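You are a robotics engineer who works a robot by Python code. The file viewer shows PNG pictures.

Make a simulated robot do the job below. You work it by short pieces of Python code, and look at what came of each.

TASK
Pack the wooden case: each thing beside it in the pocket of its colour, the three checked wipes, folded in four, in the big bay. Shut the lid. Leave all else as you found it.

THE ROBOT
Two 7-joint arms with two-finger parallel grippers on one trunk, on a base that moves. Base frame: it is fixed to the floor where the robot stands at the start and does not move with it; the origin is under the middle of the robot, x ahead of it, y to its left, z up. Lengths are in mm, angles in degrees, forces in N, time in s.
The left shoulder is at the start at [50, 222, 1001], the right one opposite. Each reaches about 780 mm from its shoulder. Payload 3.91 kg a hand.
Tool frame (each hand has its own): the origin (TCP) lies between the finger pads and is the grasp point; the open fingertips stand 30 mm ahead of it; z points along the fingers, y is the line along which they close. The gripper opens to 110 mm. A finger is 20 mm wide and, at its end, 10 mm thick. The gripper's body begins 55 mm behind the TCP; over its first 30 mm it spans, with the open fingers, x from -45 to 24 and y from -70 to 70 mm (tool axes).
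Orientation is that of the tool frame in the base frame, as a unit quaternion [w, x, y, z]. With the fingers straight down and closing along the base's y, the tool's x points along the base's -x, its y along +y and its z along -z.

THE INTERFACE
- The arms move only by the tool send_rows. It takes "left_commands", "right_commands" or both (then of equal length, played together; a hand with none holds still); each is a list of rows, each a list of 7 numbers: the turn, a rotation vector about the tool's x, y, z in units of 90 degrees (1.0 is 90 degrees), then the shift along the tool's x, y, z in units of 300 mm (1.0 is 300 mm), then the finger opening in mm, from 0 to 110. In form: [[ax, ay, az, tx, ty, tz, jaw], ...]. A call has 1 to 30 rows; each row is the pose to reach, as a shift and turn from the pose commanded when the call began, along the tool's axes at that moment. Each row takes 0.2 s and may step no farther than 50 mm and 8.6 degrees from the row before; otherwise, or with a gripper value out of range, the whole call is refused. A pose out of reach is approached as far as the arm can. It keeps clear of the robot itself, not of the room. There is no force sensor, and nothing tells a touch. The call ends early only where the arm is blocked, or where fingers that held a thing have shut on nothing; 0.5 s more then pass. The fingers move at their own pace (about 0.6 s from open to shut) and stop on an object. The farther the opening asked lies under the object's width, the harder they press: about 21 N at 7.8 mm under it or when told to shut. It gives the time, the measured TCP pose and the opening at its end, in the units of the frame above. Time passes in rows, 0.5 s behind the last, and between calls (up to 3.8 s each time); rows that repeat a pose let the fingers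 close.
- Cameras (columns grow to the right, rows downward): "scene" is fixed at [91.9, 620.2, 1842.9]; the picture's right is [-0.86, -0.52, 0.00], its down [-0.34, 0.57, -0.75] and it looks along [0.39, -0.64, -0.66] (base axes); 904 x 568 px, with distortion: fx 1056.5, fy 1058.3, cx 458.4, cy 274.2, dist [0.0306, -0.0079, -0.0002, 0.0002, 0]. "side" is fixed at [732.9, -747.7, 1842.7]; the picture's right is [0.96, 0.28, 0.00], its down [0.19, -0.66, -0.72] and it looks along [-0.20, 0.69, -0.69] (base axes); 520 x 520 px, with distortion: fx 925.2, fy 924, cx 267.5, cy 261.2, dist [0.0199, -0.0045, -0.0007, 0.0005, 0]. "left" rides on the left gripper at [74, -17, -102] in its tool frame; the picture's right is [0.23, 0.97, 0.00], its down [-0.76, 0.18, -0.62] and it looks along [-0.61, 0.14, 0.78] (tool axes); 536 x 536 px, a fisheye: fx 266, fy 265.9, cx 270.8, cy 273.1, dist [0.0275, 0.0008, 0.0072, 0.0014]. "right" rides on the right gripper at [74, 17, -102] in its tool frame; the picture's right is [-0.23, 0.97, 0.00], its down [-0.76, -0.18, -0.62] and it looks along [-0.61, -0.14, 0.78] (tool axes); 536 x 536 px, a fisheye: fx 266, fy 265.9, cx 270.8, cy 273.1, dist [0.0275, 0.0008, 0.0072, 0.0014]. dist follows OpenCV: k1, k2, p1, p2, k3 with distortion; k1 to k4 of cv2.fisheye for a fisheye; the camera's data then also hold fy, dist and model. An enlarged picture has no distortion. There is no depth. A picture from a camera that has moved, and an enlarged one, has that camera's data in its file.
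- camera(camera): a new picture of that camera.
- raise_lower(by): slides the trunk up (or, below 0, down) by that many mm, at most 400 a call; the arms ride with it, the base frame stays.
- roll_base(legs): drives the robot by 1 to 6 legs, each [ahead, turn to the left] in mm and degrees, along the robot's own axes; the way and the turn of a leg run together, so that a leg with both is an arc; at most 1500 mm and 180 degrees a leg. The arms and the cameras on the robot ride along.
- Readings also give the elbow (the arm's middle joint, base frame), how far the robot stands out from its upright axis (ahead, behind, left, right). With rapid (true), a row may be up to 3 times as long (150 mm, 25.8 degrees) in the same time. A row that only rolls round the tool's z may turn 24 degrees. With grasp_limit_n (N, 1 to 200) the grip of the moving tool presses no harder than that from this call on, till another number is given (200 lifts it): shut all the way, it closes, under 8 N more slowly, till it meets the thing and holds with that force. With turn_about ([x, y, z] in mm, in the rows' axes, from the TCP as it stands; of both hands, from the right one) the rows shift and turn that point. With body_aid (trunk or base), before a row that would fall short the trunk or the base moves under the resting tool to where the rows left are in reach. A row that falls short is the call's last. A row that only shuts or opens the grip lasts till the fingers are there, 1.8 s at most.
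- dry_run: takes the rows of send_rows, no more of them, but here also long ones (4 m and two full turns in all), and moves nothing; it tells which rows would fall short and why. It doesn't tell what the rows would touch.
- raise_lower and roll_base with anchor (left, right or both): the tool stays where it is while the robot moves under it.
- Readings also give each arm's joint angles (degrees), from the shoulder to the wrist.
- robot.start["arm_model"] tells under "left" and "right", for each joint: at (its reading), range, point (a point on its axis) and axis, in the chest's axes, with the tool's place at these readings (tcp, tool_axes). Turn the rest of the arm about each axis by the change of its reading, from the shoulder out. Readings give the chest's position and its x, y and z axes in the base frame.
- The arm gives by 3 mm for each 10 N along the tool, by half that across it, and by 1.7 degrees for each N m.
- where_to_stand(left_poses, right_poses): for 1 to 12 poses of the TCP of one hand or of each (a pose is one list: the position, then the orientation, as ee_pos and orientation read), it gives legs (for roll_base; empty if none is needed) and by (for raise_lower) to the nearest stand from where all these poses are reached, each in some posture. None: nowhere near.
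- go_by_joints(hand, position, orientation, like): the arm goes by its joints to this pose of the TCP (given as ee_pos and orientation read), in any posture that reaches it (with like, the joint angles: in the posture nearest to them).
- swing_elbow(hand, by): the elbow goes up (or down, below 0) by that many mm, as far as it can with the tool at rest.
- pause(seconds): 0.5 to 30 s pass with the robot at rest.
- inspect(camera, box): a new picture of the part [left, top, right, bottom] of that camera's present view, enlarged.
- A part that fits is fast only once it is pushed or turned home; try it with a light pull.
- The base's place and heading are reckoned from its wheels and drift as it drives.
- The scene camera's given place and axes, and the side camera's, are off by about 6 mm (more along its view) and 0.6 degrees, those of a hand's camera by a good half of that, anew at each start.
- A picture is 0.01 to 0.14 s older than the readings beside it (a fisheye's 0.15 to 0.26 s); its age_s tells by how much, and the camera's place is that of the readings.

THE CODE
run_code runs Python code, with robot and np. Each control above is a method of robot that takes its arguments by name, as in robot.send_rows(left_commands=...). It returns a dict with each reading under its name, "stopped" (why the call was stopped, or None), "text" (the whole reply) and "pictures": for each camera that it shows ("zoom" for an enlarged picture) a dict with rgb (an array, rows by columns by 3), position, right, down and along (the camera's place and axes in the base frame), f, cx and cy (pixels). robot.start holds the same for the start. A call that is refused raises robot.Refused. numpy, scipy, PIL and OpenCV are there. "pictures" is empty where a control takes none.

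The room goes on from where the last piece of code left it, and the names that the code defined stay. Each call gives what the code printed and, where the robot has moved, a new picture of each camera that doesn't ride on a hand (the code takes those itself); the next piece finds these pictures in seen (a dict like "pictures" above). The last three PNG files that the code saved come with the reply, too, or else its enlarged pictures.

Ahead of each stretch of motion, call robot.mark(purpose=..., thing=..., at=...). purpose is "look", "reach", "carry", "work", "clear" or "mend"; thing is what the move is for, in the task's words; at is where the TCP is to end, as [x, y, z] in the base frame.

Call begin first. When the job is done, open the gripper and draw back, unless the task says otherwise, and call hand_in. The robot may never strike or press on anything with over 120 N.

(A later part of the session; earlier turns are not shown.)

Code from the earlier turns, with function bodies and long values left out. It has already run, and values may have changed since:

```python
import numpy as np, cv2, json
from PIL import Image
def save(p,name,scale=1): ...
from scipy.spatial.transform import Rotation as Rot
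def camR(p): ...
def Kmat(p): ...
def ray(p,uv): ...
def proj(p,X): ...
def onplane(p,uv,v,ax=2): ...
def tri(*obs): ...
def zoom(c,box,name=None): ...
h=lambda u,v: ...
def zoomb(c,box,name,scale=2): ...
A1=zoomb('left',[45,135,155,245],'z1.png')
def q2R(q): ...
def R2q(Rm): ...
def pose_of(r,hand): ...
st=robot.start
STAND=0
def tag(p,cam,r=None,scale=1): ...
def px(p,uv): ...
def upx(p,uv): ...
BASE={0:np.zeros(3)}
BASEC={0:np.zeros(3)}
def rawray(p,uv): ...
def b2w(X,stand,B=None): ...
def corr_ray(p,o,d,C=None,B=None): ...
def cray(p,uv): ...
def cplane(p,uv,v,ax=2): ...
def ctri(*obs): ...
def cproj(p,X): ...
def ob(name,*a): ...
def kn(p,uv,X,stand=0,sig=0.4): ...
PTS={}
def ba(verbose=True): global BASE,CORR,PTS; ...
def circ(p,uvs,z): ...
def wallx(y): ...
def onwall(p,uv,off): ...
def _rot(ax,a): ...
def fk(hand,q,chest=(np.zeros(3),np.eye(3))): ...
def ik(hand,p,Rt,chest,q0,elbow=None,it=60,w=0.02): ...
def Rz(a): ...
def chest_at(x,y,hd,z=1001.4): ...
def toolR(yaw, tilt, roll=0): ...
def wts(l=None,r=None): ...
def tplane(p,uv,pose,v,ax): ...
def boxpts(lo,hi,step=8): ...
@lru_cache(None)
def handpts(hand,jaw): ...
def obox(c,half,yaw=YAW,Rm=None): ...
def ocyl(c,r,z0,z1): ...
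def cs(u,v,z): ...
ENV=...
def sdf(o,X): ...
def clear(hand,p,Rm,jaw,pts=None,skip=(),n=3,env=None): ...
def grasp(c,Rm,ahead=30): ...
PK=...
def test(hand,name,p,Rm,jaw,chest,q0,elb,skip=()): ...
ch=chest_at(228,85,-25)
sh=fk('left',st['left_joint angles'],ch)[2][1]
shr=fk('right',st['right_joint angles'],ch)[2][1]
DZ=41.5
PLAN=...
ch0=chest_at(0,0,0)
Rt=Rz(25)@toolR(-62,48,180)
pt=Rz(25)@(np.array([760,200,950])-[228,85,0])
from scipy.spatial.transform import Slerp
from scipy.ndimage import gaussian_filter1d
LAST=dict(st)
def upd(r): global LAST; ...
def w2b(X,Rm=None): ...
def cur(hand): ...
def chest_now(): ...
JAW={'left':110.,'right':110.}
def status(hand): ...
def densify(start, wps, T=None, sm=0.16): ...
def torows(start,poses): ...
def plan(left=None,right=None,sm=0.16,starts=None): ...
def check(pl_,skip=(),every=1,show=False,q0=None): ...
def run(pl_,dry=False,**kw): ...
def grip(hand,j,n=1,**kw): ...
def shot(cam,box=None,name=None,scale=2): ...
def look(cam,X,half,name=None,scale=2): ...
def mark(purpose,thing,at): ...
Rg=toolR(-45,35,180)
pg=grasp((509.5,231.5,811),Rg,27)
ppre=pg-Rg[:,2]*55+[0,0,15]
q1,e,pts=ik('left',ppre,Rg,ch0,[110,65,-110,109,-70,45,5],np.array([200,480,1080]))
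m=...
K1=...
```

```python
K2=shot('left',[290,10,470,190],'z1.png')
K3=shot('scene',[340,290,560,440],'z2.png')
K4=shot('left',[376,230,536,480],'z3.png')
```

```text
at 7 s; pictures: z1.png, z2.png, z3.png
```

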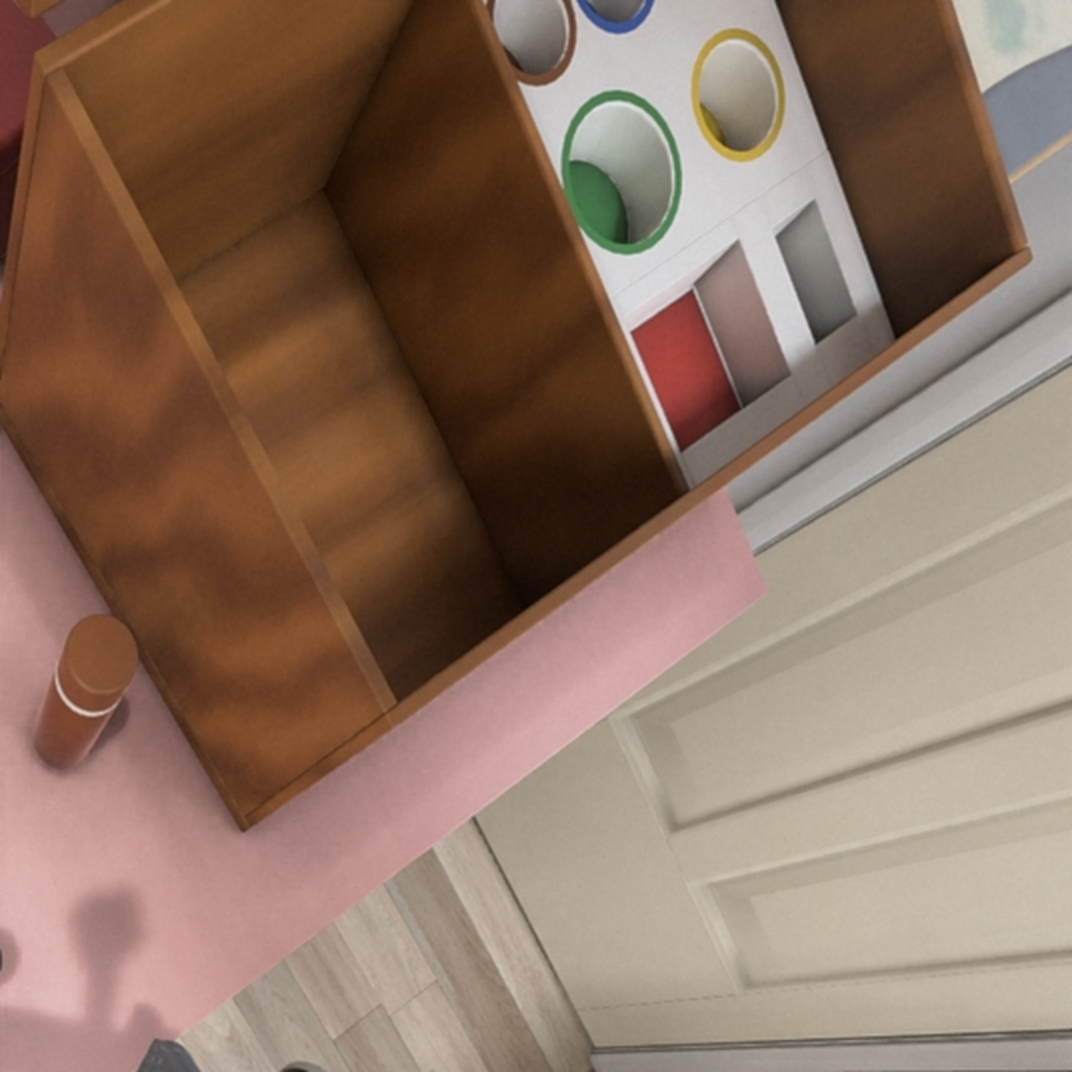

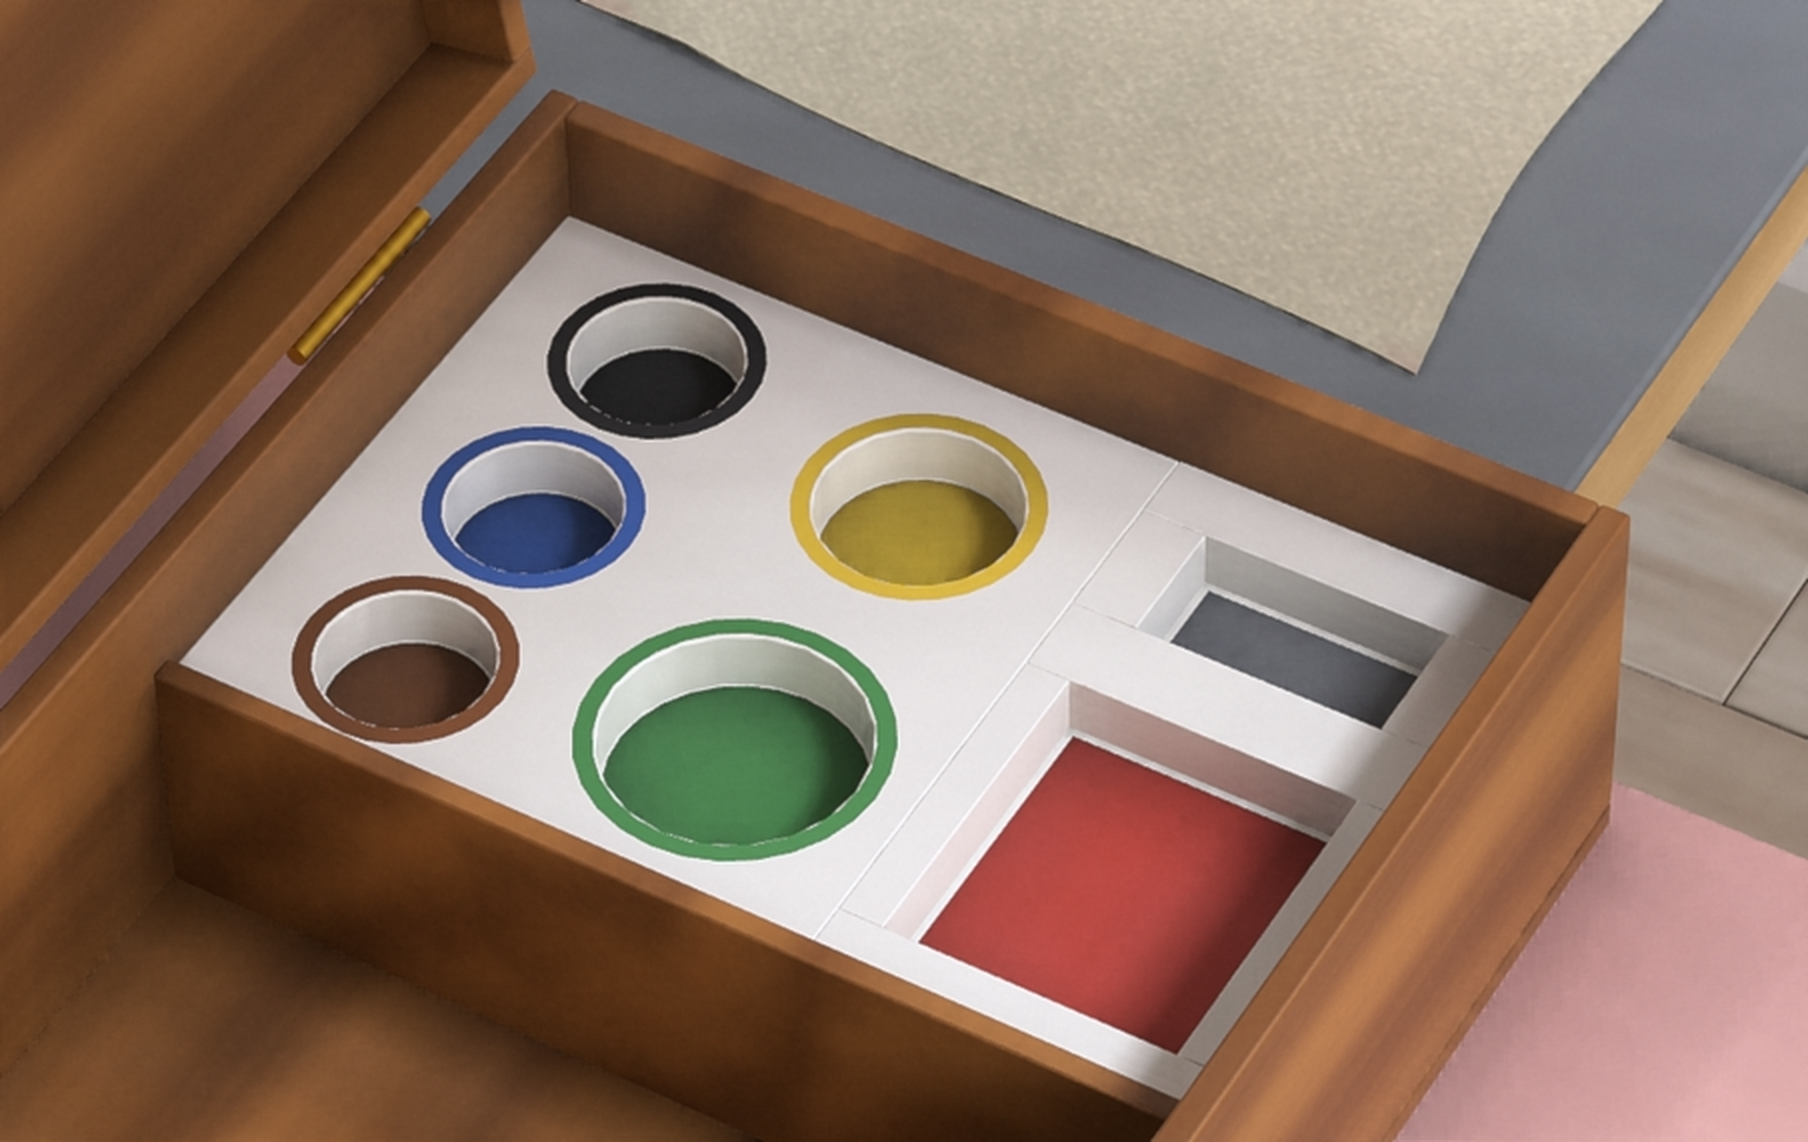

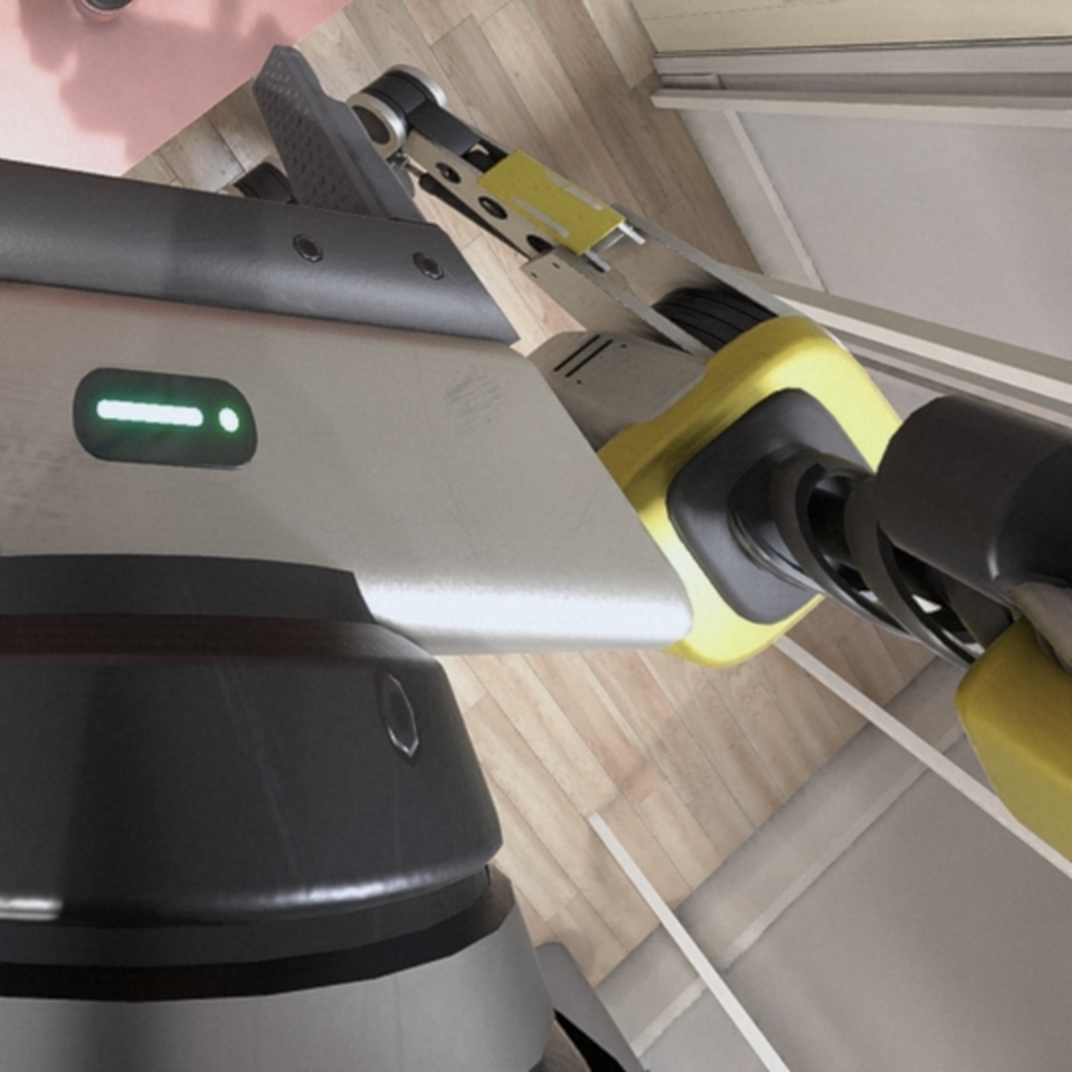

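```python
ob('black',(K1,(548,524))); ob('brown',(K2,(102,654)))
ob('botFL',(K2,(243,831))); ob('rimBL',(K2,(35,55))); ob('rimFR',(K2,(1031,255)),(K3,(1630,517))); ob('tabFR',(K2,(767,594)))
ob('pgreen',(K2,(621,172)),(K3,(735,739))); ob('pyellow',(K2,(738,95)),(K3,(919,507)))
ob('pblack',(K3,(657,360)));ob('pblue',(K3,(534,507)));ob('pbrown',(K3,(406,659)))
ob('redBR',(K2,(739,240)),(K3,(1070,682))); ob('redFR',(K2,(790,374)),(K3,(1357,800))); ob('greyBR',(K2,(816,201)),(K3,(1206,537))); ob('redBRf',(K2,(693,288)),(K3,(1068,731)))
ob('greyFR',(K2,(857,315)),(K3,(1450,635)),(A1,(316,309))); ob('greyFL',(K2,(816,344)),(K3,(1382,726)),(A1,(407,327)))
ob('foamBR',(K3,(569,216))); ob('rimBR',(K3,(554,90))); ob('rimFRi',(K3,(1587,524))); ob('paper2',(K3,(1417,375)))
ba()
for uv in [(815,320),(600,450),(715,665),(680,480),(800,390),(740,620)]: print(uv,[cplane(K4,uv,z).round(0) for z in (680,720,760)])
```

```text
{'scene': array([ 5.1 , -6.86,  1.23,  0.53, -0.14,  0.46]), 'side': array([-2.61,  3.93,  2.04, -0.29, -0.45, -0.14]), 'left': array([-0.03, -0.54,  0.21,  0.16, -0.11,  0.21]), 'right': array([-1.06,  0.46,  2.  , -0.38,  0.05,  0.41])} {0: array([0., 0., 0.])}
rimFR [ 502.8 -247.5  853.5] [0.3, 0.3, 0.5, 1.1, 0.8]
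botFR [ 501.9 -247.   778.9] [0.6, 0.6]
rimFRi [ 507.3 -241.4  854.6] [0.3, 0.3, 0.4, 0.3]
foamBR [ 710.7 -235.   830.2] [0.0, 0.1, 0.2]
foamBL [ 704.5 -107.9  833.1] [0.9, 0.7, 1.2]
rimBR [ 716.4 -241.1  853.6] [0.2, 0.1, 0.3]
rimBRi [ 711.4 -235.6  853.6] [0.3, 0.3]
greyBL [ 571.  -200.9  830.5] [0.3, 0.3]
greyBR [ 571.5 -225.3  830.6] [0.3, 0.5, 0.9, 0.3]
greyBRf [ 570.8 -224.5  818.8] [0.3, 0.3]
redBL [ 572.2 -121.8  830.7] [0.4, 0.5, 0.5]
redBR [ 574.5 -184.5  830.3] [0.4, 0.4, 0.6, 0.2]
redBRf [ 573.3 -183.1  818.9] [0.2, 0.2, 0.5, 1.0]
redBLf [ 570.3 -123.4  820.5] [0.0, 0.0]
redFL [ 517.8 -123.2  831. ] [0.4, 0.9]
redFR [ 520.  -185.9  830.6] [0.2, 0.5, 0.3, 0.4]
pyellow [ 617.9 -206.   830.4] [0.4, 0.1, 0.2, 0.2]
pgreen [ 615.8 -143.7  830.7] [0.8, 0.3, 0.4, 0.8, 0.2]
pblack [ 676.2 -212.2  830.7] [0.1, 0.2, 0.4]
pblue [ 675.  -171.   830.8] [0.1, 0.0, 0.2]
pbrown [ 673.4 -129.8  831.1] [0.2, 0.1, 0.1, 0.3]
hR1 [ 717.8 -201.2  855.8] [0.0, 0.0]
hR2 [ 716.6 -160.8  855. ] [0.8, 0.8]
rimFL [492.1  72.  854.9] [0.3, 0.4, 0.6, 0.1]
rimFLi [498.3  66.9 854.5] [0.5, 0.2, 0.3, 0.3]
botFL [492.2  72.  777.9] [0.6, 0.2, 0.4, 0.7]
rimBL [705.9  79.1 854.8] [0.3, 0.2, 0.4, 0.5]
hL1 [709.7  40.1 855.9] [0.2, 0.3, 0.1]
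hL2 [710.4  -0.1 857. ] [0.3, 0.3]
brown [572.9 128.5 827.1] [0.5, 0.3, 1.0, 0.8]
black [510.2 231.8 826.5] [0.4, 0.7, 0.4, 0.8]
tabFL [420.5 370.2 776.1] [0.0, 0.1, 0.2]
tabFR [ 439.4 -257.6  776.3] [0.1, 1.3, 1.2, 0.2]
paper1 [ 591.1 -590.6  772.5] [0.0, 0.0]
paper2 [ 587.8 -332.1  769.8] [0.3, 0.1, 0.2]
greyFR [ 525.2 -227.2  830.1] [0.2, 0.5, 0.4]
greyFL [ 524.5 -202.6  830.4] [0.0, 0.4, 0.2]
k0 [ 431.   125.1 1171.3] [0.4]
k1 [ 451.   125.1 1171.3] [0.3]
k2 [ 430.8  235.1 1171.3] [0.5]
k3 [ 450.8  235.1 1171.3] [0.2]
k4 [ 346.  -244.1 1145.5] [0.1]
k5 [ 366.  -244.1 1145.5] [0.4]
k6 [ 345.8 -134.1 1145.5] [0.4]
k7 [ 365.8 -134.1 1145.5] [0.1]
k8 [ 430.8  245.1 1171.3] [0.2]
k9 [ 450.8  245.1 1171.3] [0.3]
k10 [ 345.8 -124.1 1145.5] [0.7]
k11 [ 365.8 -124.1 1145.5] [0.6]
k12 [ 431.   115.1 1171.3] [0.5]
k13 [ 451.   115.1 1171.3] [0.6]
k14 [ 450.8  235.1 1171.3] [0.5]
k15 [ 430.8  235.1 1171.3] [0.1]
k16 [ 346.  -254.1 1145.5] [1.0]
k17 [ 366.  -254.1 1145.5] [0.8]
k18 [ 365.8 -134.1 1145.5] [0.6]
k19 [ 345.8 -134.1 1145.5] [0.6]
(815, 320) [array([-131., -206.,  680.]), array([ -58., -149.,  720.]), array([ 15., -92., 760.])]
(600, 450) [array([-88.,  53., 680.]), array([-20.,  80., 720.]), array([ 48., 106., 760.])]
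(715, 665) [array([-387.,   62.,  680.]), array([-283.,   88.,  720.]), array([-180.,  113.,  760.])]
(680, 480) [array([-176.,   -2.,  680.]), array([-97.,  31., 720.]), array([-19.,  64., 760.])]
(800, 390) [array([-186., -158.,  680.]), array([-106., -107.,  720.]), array([-26., -56., 760.])]
(740, 620) [array([-363.,   15.,  680.]), array([-262.,   46.,  720.]), array([-162.,   77.,  760.])]
at 7 s; pictures: none, as the robot has not moved
```

```python
ZT=777.6; ZF=830.6; ZP=818.9
CO=np.array([604.3,-84.4,0])
for n in ('black','blue','brown','yellow','green'): PK[n]=tuple(PTS['p'+n][:2])
PK['red']=tuple((PTS['redBL']+PTS['redBR']+PTS['redFL']+PTS['redFR'])[:2]/4); PK['grey']=tuple((PTS['greyBL']+PTS['greyBR']+PTS['greyFL']+PTS['greyFR'])[:2]/4)
print(PK)
pg=grasp((510.2,231.8,811),Rg,27)
pl_=plan(left=[(pg-Rg[:,2]*28+[0,0,6],Rg,52,70),(pg,Rg,46,70)]); check(pl_,skip=('black',))
mark('reach','black bottle',pg)
run(pl_)
grip('left',0,grasp_limit_n=10)
HOLD=cur('left')
K5=shot('left',[190,170,350,330],'z1.png')
```

```text
{'black': (np.float64(676.183552416632), np.float64(-212.18959135678918)), 'blue': (np.float64(674.991518661927), np.float64(-171.03092940519528)), 'brown': (np.float64(673.4316673553557), np.float64(-129.78940704886358)), 'yellow': (np.float64(617.9463147898117), np.float64(-205.96712214749357)), 'green': (np.float64(615.823617617065), np.float64(-143.68650605641116)), 'red': (np.float64(546.1401155922423), np.float64(-153.8467233458997)), 'grey': (np.float64(548.0329908598262), np.float64(-213.99037614390988))}
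left 8 rows; worst [((24.3, 'fing', 'table'), 7), ((24.5, 'fing', 'table'), 6), ((26.3, 'fing', 'table'), 5)] end q [ 120.   61. -131.  106.  -73.   38.  -11.]
left err [0.3 0.3 0.3] deg [-0.3  0.2 -0.1]
left p [499.5 243.1 833.4] tip [511.6 230.8 808.8] z [ 0.4  -0.41 -0.82] y [-0.71 -0.71  0.01] grip 45.5 q [114.4, 63.1, -122.9, 105.6, -76.3, 42.1, -9.8] elb [191.0, 480.0, 1053.0] chest [-0.0, -0.0, 1000.9] t 8.3
left p [499.5 243.2 833.4] tip [511.6 230.9 808.8] z [ 0.4  -0.41 -0.82] y [-0.71 -0.71  0.  ] grip 27.5 q [114.4, 63.1, -123.0, 105.6, -76.3, 42.1, -9.7] elb [191.0, 480.0, 1053.0] chest [-0.0, -0.0, 1000.9] t 10.0
at 10 s; pictures: scene, side, z1.png
```

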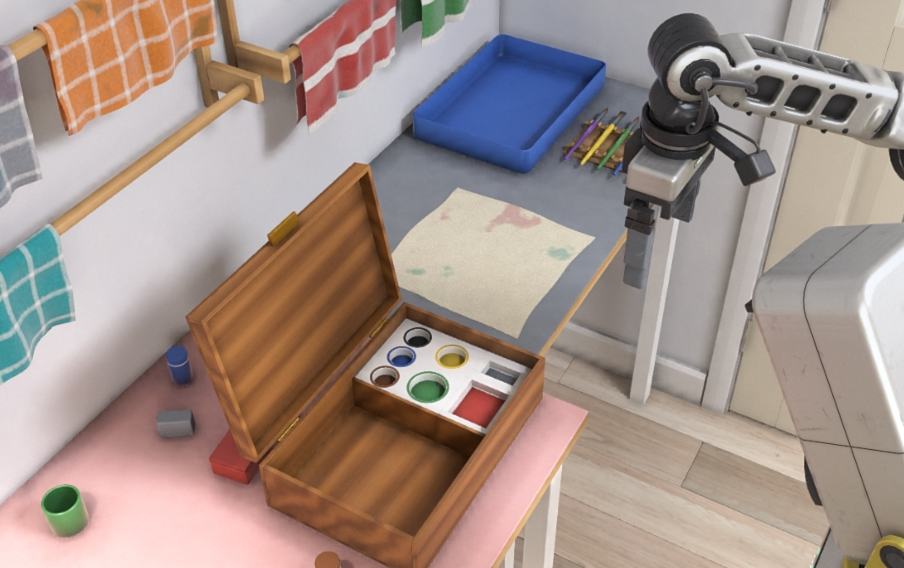

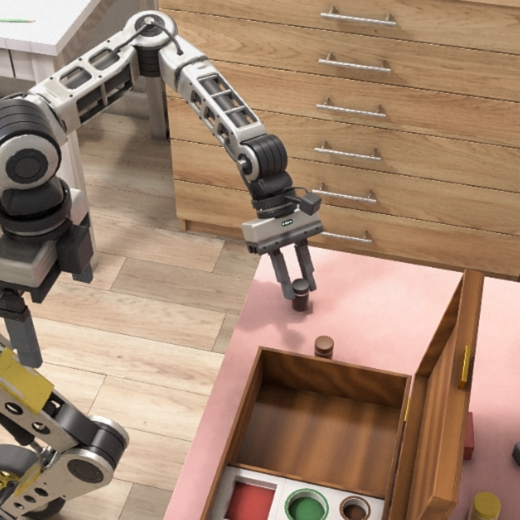

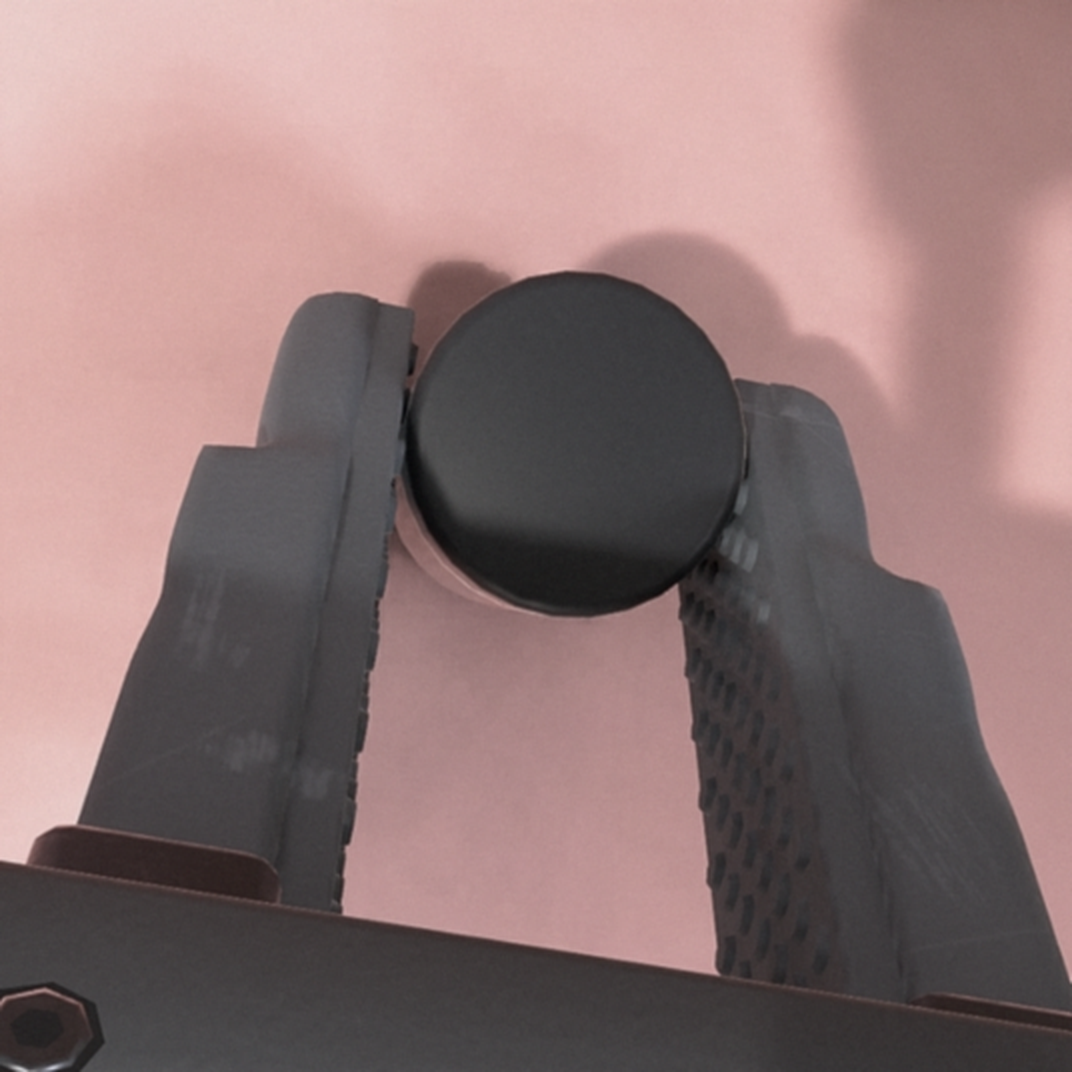

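```python
print(circ(K5,[(408,440),(460,315),(570,271),(690,312),(745,450),(690,570),(580,616),(465,570)],826.2), cproj(K5,(510.2,231.8,826.5)))
c0=circ(K5,[(408,440),(460,315),(570,271),(690,312),(745,450),(690,570),(580,616),(465,570)],826.2)[0]
def inhand(hand,base_pt,yaw=0):
    p,Rm=cur(hand); return Rm.T@(np.array(base_pt,float)-p),Rm.T@Rz(yaw)
def hand_for(ih,base_pt,yaw):
    Rm=Rz(yaw)@ih[1].T; return np.array(base_pt,float)-Rm@ih[0],Rm
IH=inhand('left',(c0[0],c0[1],ZT),-45)
p0,R0=cur('left')
pl_=plan(left=[(p0+[0,0,60],R0,0,150),((470,170,945),R0,0),((425,-20,955),R0,0)]); check(pl_,skip=('black',))
mark('carry','black bottle',hand_for(IH,(*PK['black'],ZP),-70)[0])
run(pl_)
r=upd(robot.roll_base(legs=[[115,46],[140,-71]]))
print(r['text'])
```

```text
(array([511.6, 232. ]), np.float64(27.8), array([-0. ,  0.1, -0.1,  0.2, -0.1, -0.1,  0.1, -0. ])) [591.24 456.88]
left 12 rows; worst [((37.4, 'fing', 'table'), 0), ((60.8, 'fing', 'table'), 1), ((72.0, 'fing', 'cF'), 6)] end q [ 131.   24. -112.  113.  -81.   46.   44.]
left err [-0.2 -0.7  0.1] deg [0. 0. 0.]
left p [424.8 -20.7 955.1] tip [436.9 -33.  930.5] z [ 0.4  -0.41 -0.82] y [-0.71 -0.71  0.  ] grip 27.4 q [130.6, 23.9, -112.1, 112.6, -80.7, 46.2, 44.2] elb [267.0, 326.0, 1177.0] chest [0.0, -0.0, 1000.8] t 12.7
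time: 18.4
left_ee_pos: [608.3, -135.5, 954.1]
left_orientation: [0.176, 0.778, -0.552, 0.244]
left_grip_width: 27.4
left_joint angles: [130.5, 24.0, -112.2, 112.7, -80.9, 46.2, 44.3]
left_elbow: [617.0, 245.0, 1176.0]
right_ee_pos: [473.5, -257.7, 1175.1]
right_orientation: [0.0, 0.222, 0.975, 0.0]
right_grip_width: 110.0
right_joint angles: [163.0, 27.9, -128.5, 79.1, -32.4, 108.9, -141.4]
right_elbow: [211.0, -307.0, 1256.0]
trunk travel left (down, up): [-243.0, 240.0]
robot x, y, heading: [233.6, 67.1, -25.9]
stands out: [460.0, 290.0, 390.0, 420.0]
chest position: [234.6, 67.2, 1000.8]
chest axes: [[0.9007, -0.4345, 0.0], [0.4345, 0.9007, -0.0002], [0.0001, 0.0002, 1.0]]
at 18 s; pictures: scene, side
```

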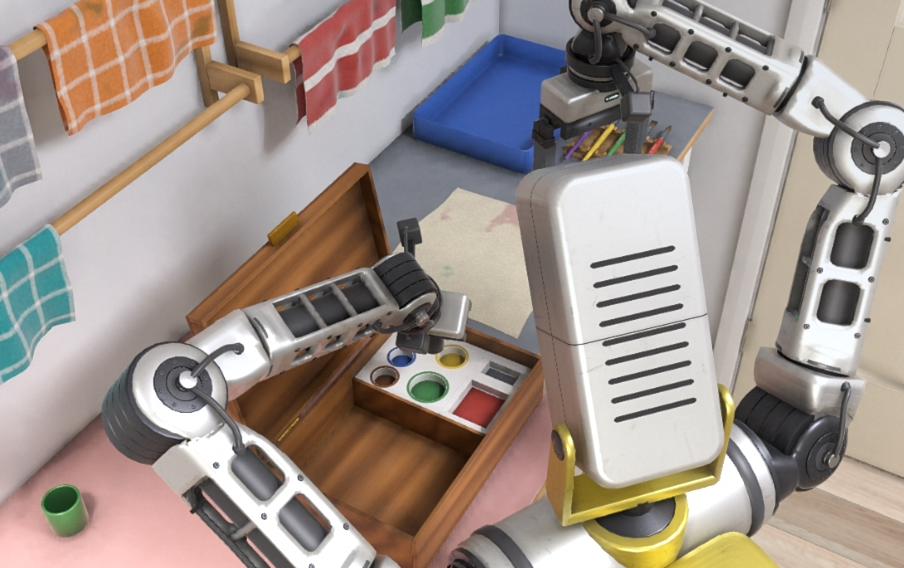

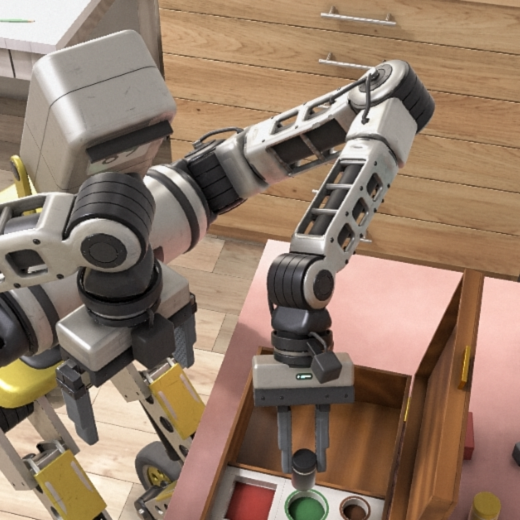

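```python
def newstand():
    global STAND
    s=max(BASE)+1; cp=np.array([*LAST['chest position'][:2],0.]); b=BASE[STAND]
    w=b2w(cp,STAND)[0]; BASE[s]=np.array([w[0]-cp[0],w[1]-cp[1],b[2]]); BASEC[s]=cp; STAND=s
newstand()
def ortho(p,xr,yr,z,res=0.25,name=None,grid=None):
    # picture seen from above: up = +x, left = +y
    xs=np.arange(xr[1],xr[0],-res); ys=np.arange(yr[1],yr[0],-res)
    X,Y=np.meshgrid(xs,ys,indexing='ij'); sc=p['scale']; p['scale']=1
    uv=cproj(p,np.c_[X.ravel(),Y.ravel(),np.full(X.size,z)]); p['scale']=sc
    im=cv2.remap(p['rgb'],uv[:,0].reshape(X.shape).astype(np.float32),uv[:,1].reshape(X.shape).astype(np.float32),cv2.INTER_CUBIC)
    if grid:
        im=im.copy(); ov=im.copy()
        for x in np.arange(np.ceil(xr[0]/grid)*grid,xr[1],grid):
            r_=int(round((xr[1]-x)/res)); cv2.line(ov,(0,r_),(im.shape[1],r_),(0,0,0),1); cv2.putText(im,'%d'%x,(2,r_-3),0,0.45,(0,0,255),1); cv2.putText(ov,'%d'%x,(2,r_-3),0,0.45,(0,0,255),1)
        for y in np.arange(np.ceil(yr[0]/grid)*grid,yr[1],grid):
            c_=int(round((yr[1]-y)/res)); cv2.line(ov,(c_,0),(c_,im.shape[0]),(0,0,0),1); cv2.putText(im,'%d'%y,(c_+2,14),0,0.45,(0,0,255),1); cv2.putText(ov,'%d'%y,(c_+2,14),0,0.45,(0,0,255),1)
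        im=cv2.addWeighted(im,0.7,ov,0.3,0)
    if name: Image.fromarray(im).save(name)
    return im
M1=look('left',(615,-175,ZF),120,'z1.png')
M2=look('right',(610,-175,ZF),62,'z2.png')
```

```text
at 18 s; pictures: z1.png, z2.png
```

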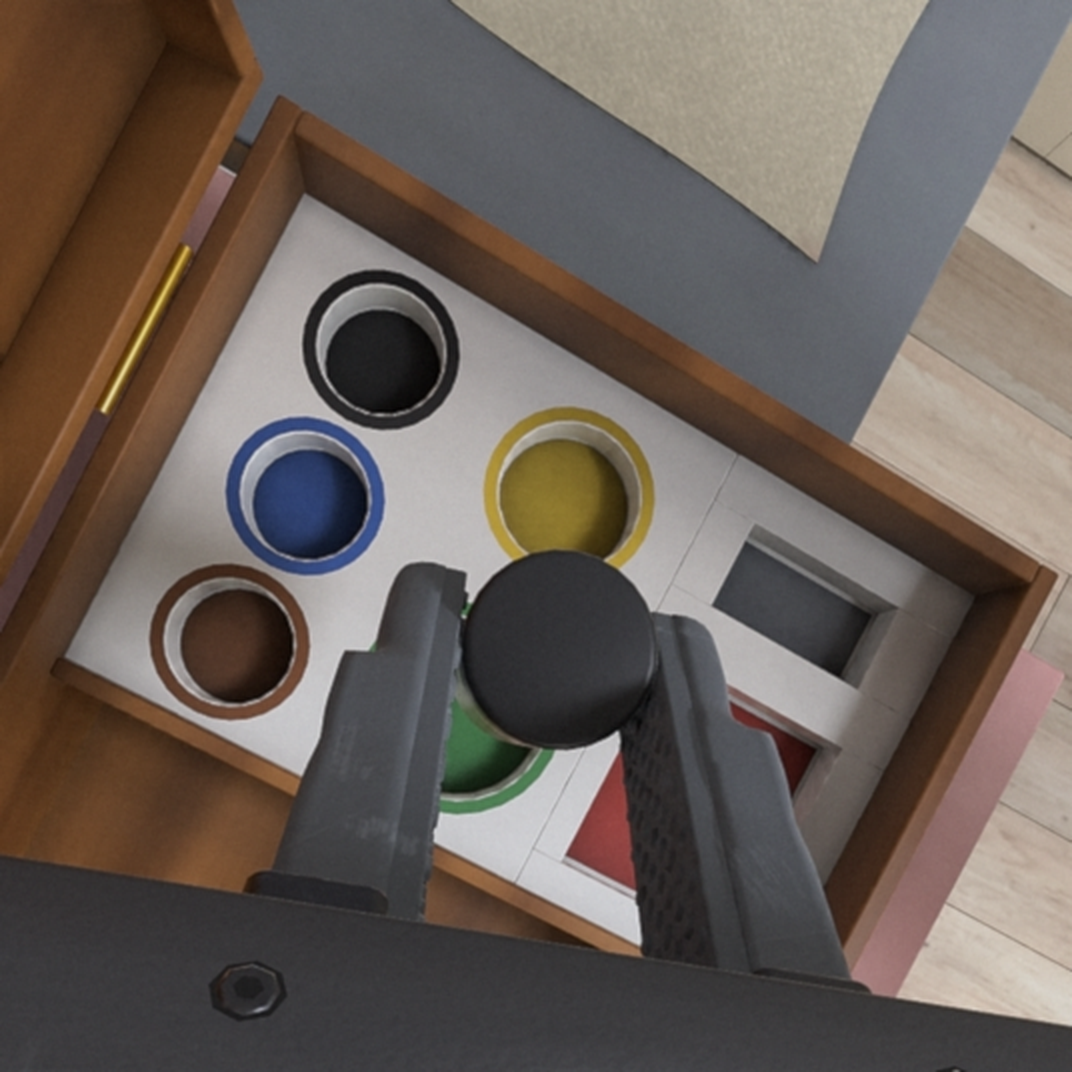

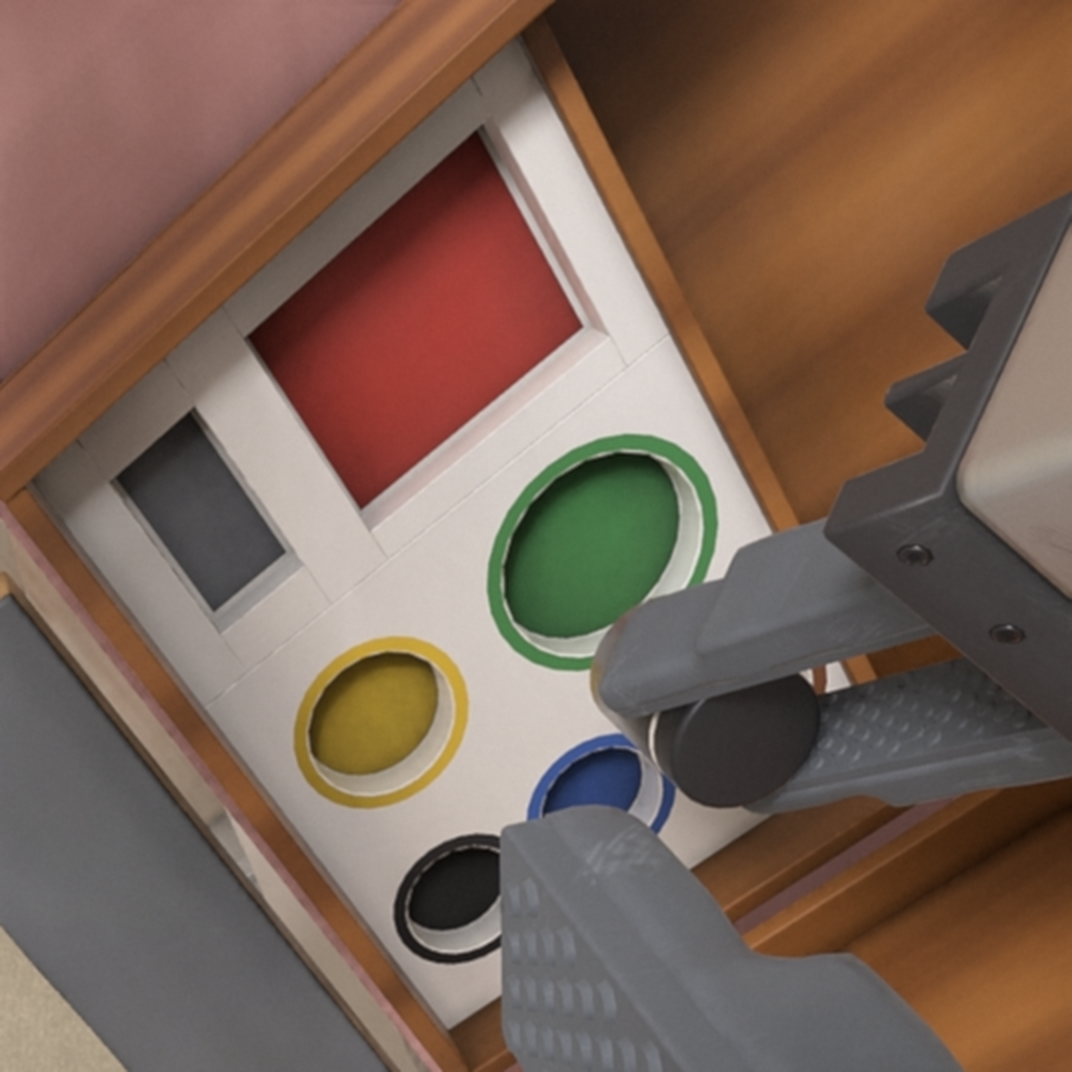

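```python
ob('pblack',(M1,(381,349)));ob('pblue',(M1,(305,496)));ob('pbrown',(M1,(230,641)));ob('pyellow',(M1,(569,492)),(M2,(381,722)));ob('pgreen',(M2,(603,552)))
ob('foamBR',(M1,(303,193)),(M2,(448,1029)));ob('rimBR',(M1,(279,95)));ob('rimFR',(M1,(1057,575)));ob('tabFR',(M1,(1065,674)));ob('paper2',(M1,(818,263)))
ob('greyBR',(M1,(756,522)),(M2,(219,634)));ob('greyFR',(M1,(895,607)),(M2,(111,481)));ob('greyBL',(M1,(711,604)),(M2,(302,566)));ob('greyFL',(M1,(858,689)),(M2,(194,407)))
ob('redFR',(M1,(838,750)),(M2,(244,337)));ob('redBL',(M1,(563,859)),(M2,(609,337)));ob('redBR',(M2,(369,530)));ob('redFL',(M2,(484,123)))
ob('hR1',(M1,(186,247)));ob('hR2',(M1,(104,411)))
ba(False)
for n in ('black','blue','brown','yellow','green'): PK[n]=PTS['p'+n][:2]; print(n,PTS['p'+n])
PK['red']=(PTS['redBL']+PTS['redBR']+PTS['redFL']+PTS['redFR'])[:2]/4; PK['grey']=(PTS['greyBL']+PTS['greyBR']+PTS['greyFL']+PTS['greyFR'])[:2]/4
print(PK['red'],PK['grey'],PTS['redBRf'],PTS['tabFR'],PTS['botFL'])
status('left')
p,Rm=cur('left'); b=p+Rm@IH[0]; print('bottle base',b,'top seen',ctri((M1,(560,648)),(M2,(745,738))),circ(M1,[(463,645),(500,568),(562,550),(630,580),(657,650),(625,722),(562,748),(492,715)],b[2]+48.6))
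print('black pocket by left cam',cplane(M1,(381,349),PTS['pblack'][2]))
```

```text
{'scene': array([ 4.46, -6.87,  1.42,  0.53, -0.15,  0.49]), 'side': array([-2.31,  3.93,  2.77, -0.31, -0.47, -0.11]), 'left': array([-0.07, -0.53,  0.26,  0.17, -0.11,  0.18]), 'right': array([-1.02,  0.47,  2.06, -0.37,  0.02,  0.4 ])} {0: array([0., 0., 0.]), 1: array([-0.41,  0.47, -0.53])}
black [ 676.8  -212.3   830.42]
blue [ 675.54 -171.02  830.55]
brown [ 674.05 -129.85  830.81]
yellow [ 618.32 -205.94  830.35]
green [ 615.94 -143.4   830.8 ]
[ 546.51 -154.  ] [ 548.31 -213.85] [ 573.62 -183.11  818.89] [ 439.68 -257.84  776.28] [492.38  71.95 777.89]
left p [ 606.  -138.5  954.1] tip [ 611.4 -154.8  929.5] z [ 0.18 -0.55 -0.82] y [-0.95 -0.32  0.  ] grip 27.4 q [130.5, 24.0, -112.2, 112.7, -80.9, 46.2, 44.3] elb [617.0, 245.0, 1176.0] chest [234.6, 67.2, 1000.8] t 18.4
bottle base [ 611.86 -153.92  898.3 ] top seen (array([ 612.1, -153.9,  946.2]), [0.2, 0.2]) (array([ 611.9, -153.7]), np.float64(27.5), array([ 0. ,  0.2, -0.1, -0. , -0. ,  0. ,  0.2, -0.3]))
black pocket by left cam [ 676.97 -212.28  830.42]
at 18 s; pictures: none, as the robot has not moved
```

```python
def put_pose(name,z,yaw): return hand_for(IH,(PK[name][0],PK[name][1],z),yaw)
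pa,Ra=put_pose('black',ZF+5,-70)
pl_=plan(left=[(pa+[0,0,35],Ra,0,160),(pa,Ra,0,90)]); check(pl_,skip=('black',))
run(pl_)
p,Rm=cur('left'); print('base',p+Rm@IH[0],PK['black'])
N1=look('left',(*PK['black'],ZF),70,'z1.png'); N2=look('right',(*PK['black'],ZF+10),30,'z2.png')
```

```text
left 8 rows; worst [((21.5, 'fing', 'cR'), 7), ((21.7, 'fing', 'cR'), 6), ((23.8, 'fing', 'cR'), 5)] end q [ 118.   15. -116.   94.  -84.   41.   37.]
left err [ 0.1 -0.4  0.1] deg [ 0.2  0.1 -0.2]
left p [ 670.6 -197.4  891.5] tip [ 676.3 -213.6  866.9] z [ 0.19 -0.54 -0.82] y [-0.94 -0.34  0.01] grip 27.4 q [117.0, 15.4, -115.3, 94.0, -84.5, 41.9, 36.4] elb [640.0, 186.0, 1126.0] chest [234.6, 67.0, 1000.8] t 20.1
base [ 676.7  -212.55  835.65] [ 676.8 -212.3]
at 20 s; pictures: scene, side, z1.png, z2.png
```

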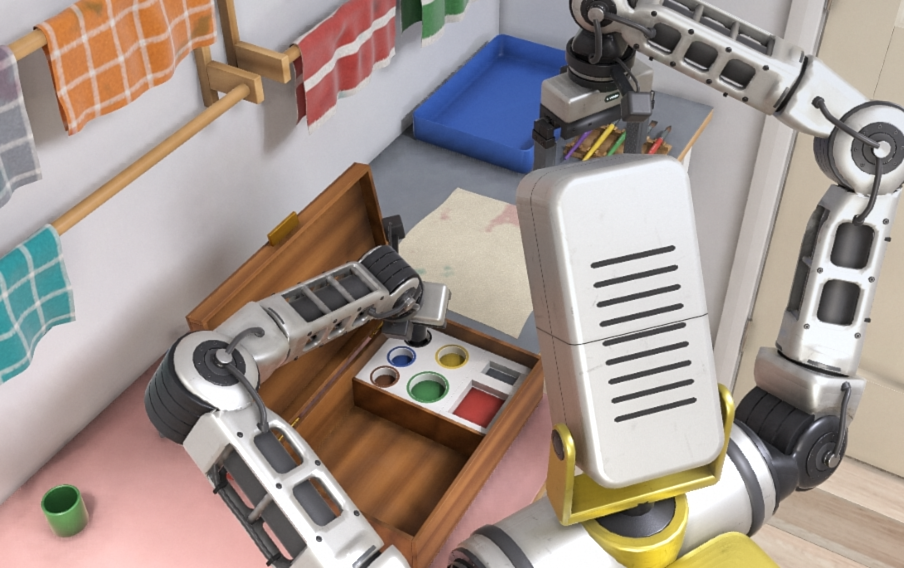

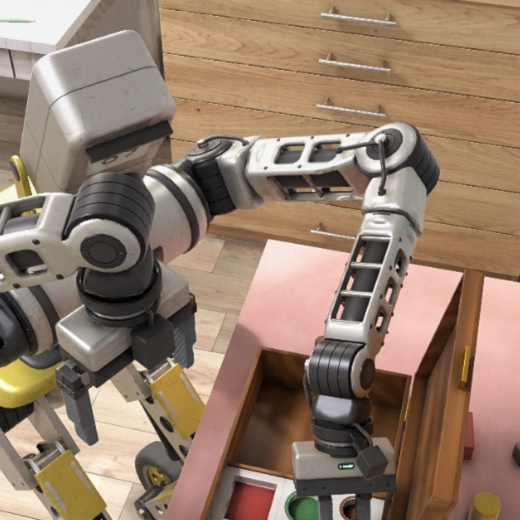

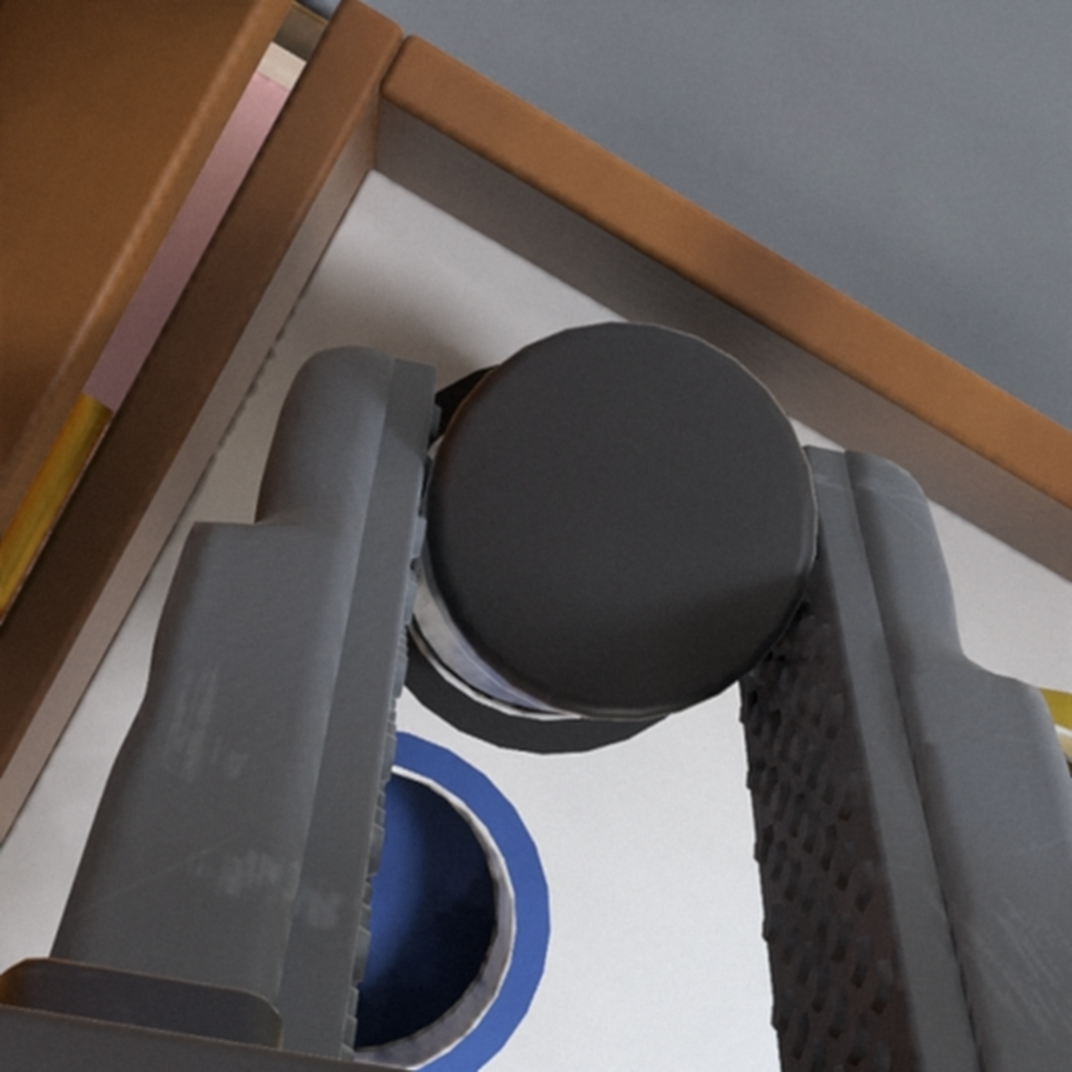

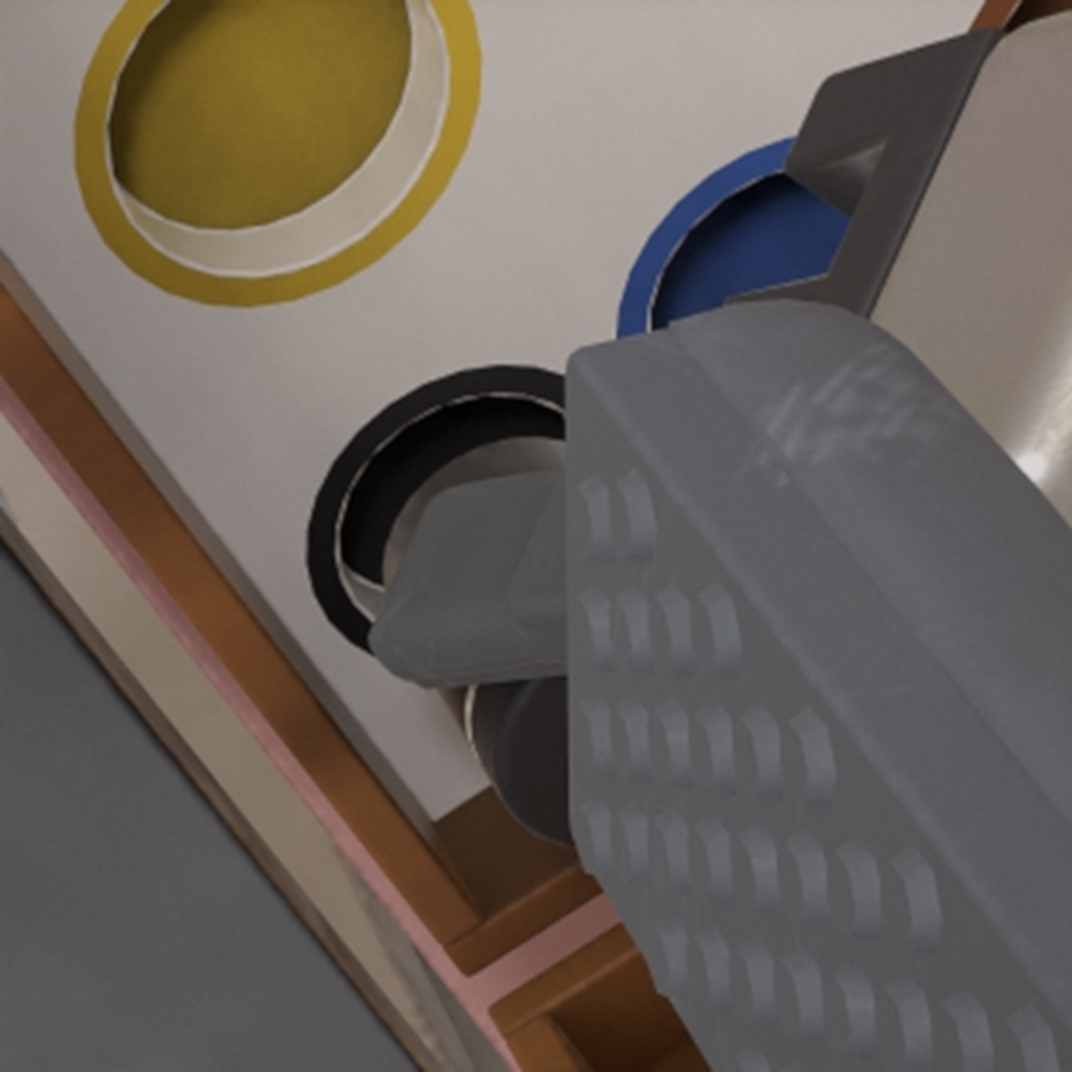

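```python
print(circ(N1,[(405,688),(470,738),(555,753),(640,733),(442,388),(488,369)],ZF))
print([np.linalg.norm(cplane(N2,u,835.6)[:2]-PK['black']).round(1) for u in [(384,580),(408,508),(470,453),(545,437)]])
e=np.linalg.norm(circ(N1,[(405,688),(470,738),(555,753),(640,733),(442,388),(488,369)],ZF)[0]-PK['black'])
if e<1.2:
    pb,Rb=put_pose('black',ZP+0.3,-70)
    run(plan(left=[(pb,Rb,0,35)],sm=0.1))
    grip('left',35)
    N3=look('left',(*PK['black'],ZF),70,'z1.png'); N4=look('right',(*PK['black'],ZF+10),30,'z2.png')
```

```text
(array([ 676., -213.]), np.float64(38.8), array([-0.1,  0.1, -0.1,  0.1,  0.1, -0.1]))
[np.float64(13.1), np.float64(11.8), np.float64(12.1), np.float64(13.2)]
left err [-0.2  0.   0.3] deg [-0.3 -0.1  0.2]
left p [ 670.3 -197.   875.3] tip [ 676.2 -213.3  850.8] z [ 0.2  -0.54 -0.82] y [-0.94 -0.34  0.  ] grip 27.5 q [116.9, 14.6, -118.2, 95.0, -87.2, 38.7, 39.9] elb [640.0, 182.0, 1125.0] chest [234.6, 67.0, 1001.3] t 21.0
left p [ 670.2 -196.7  874.1] tip [ 676.2 -213.   849.6] z [ 0.2  -0.54 -0.81] y [-0.94 -0.34  0.  ] grip 35.5 q [116.9, 14.6, -118.3, 95.2, -87.6, 38.5, 40.2] elb [640.0, 182.0, 1125.0] chest [234.6, 67.0, 1001.3] t 21.6
at 22 s; pictures: scene, side, z1.png, z2.png
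```

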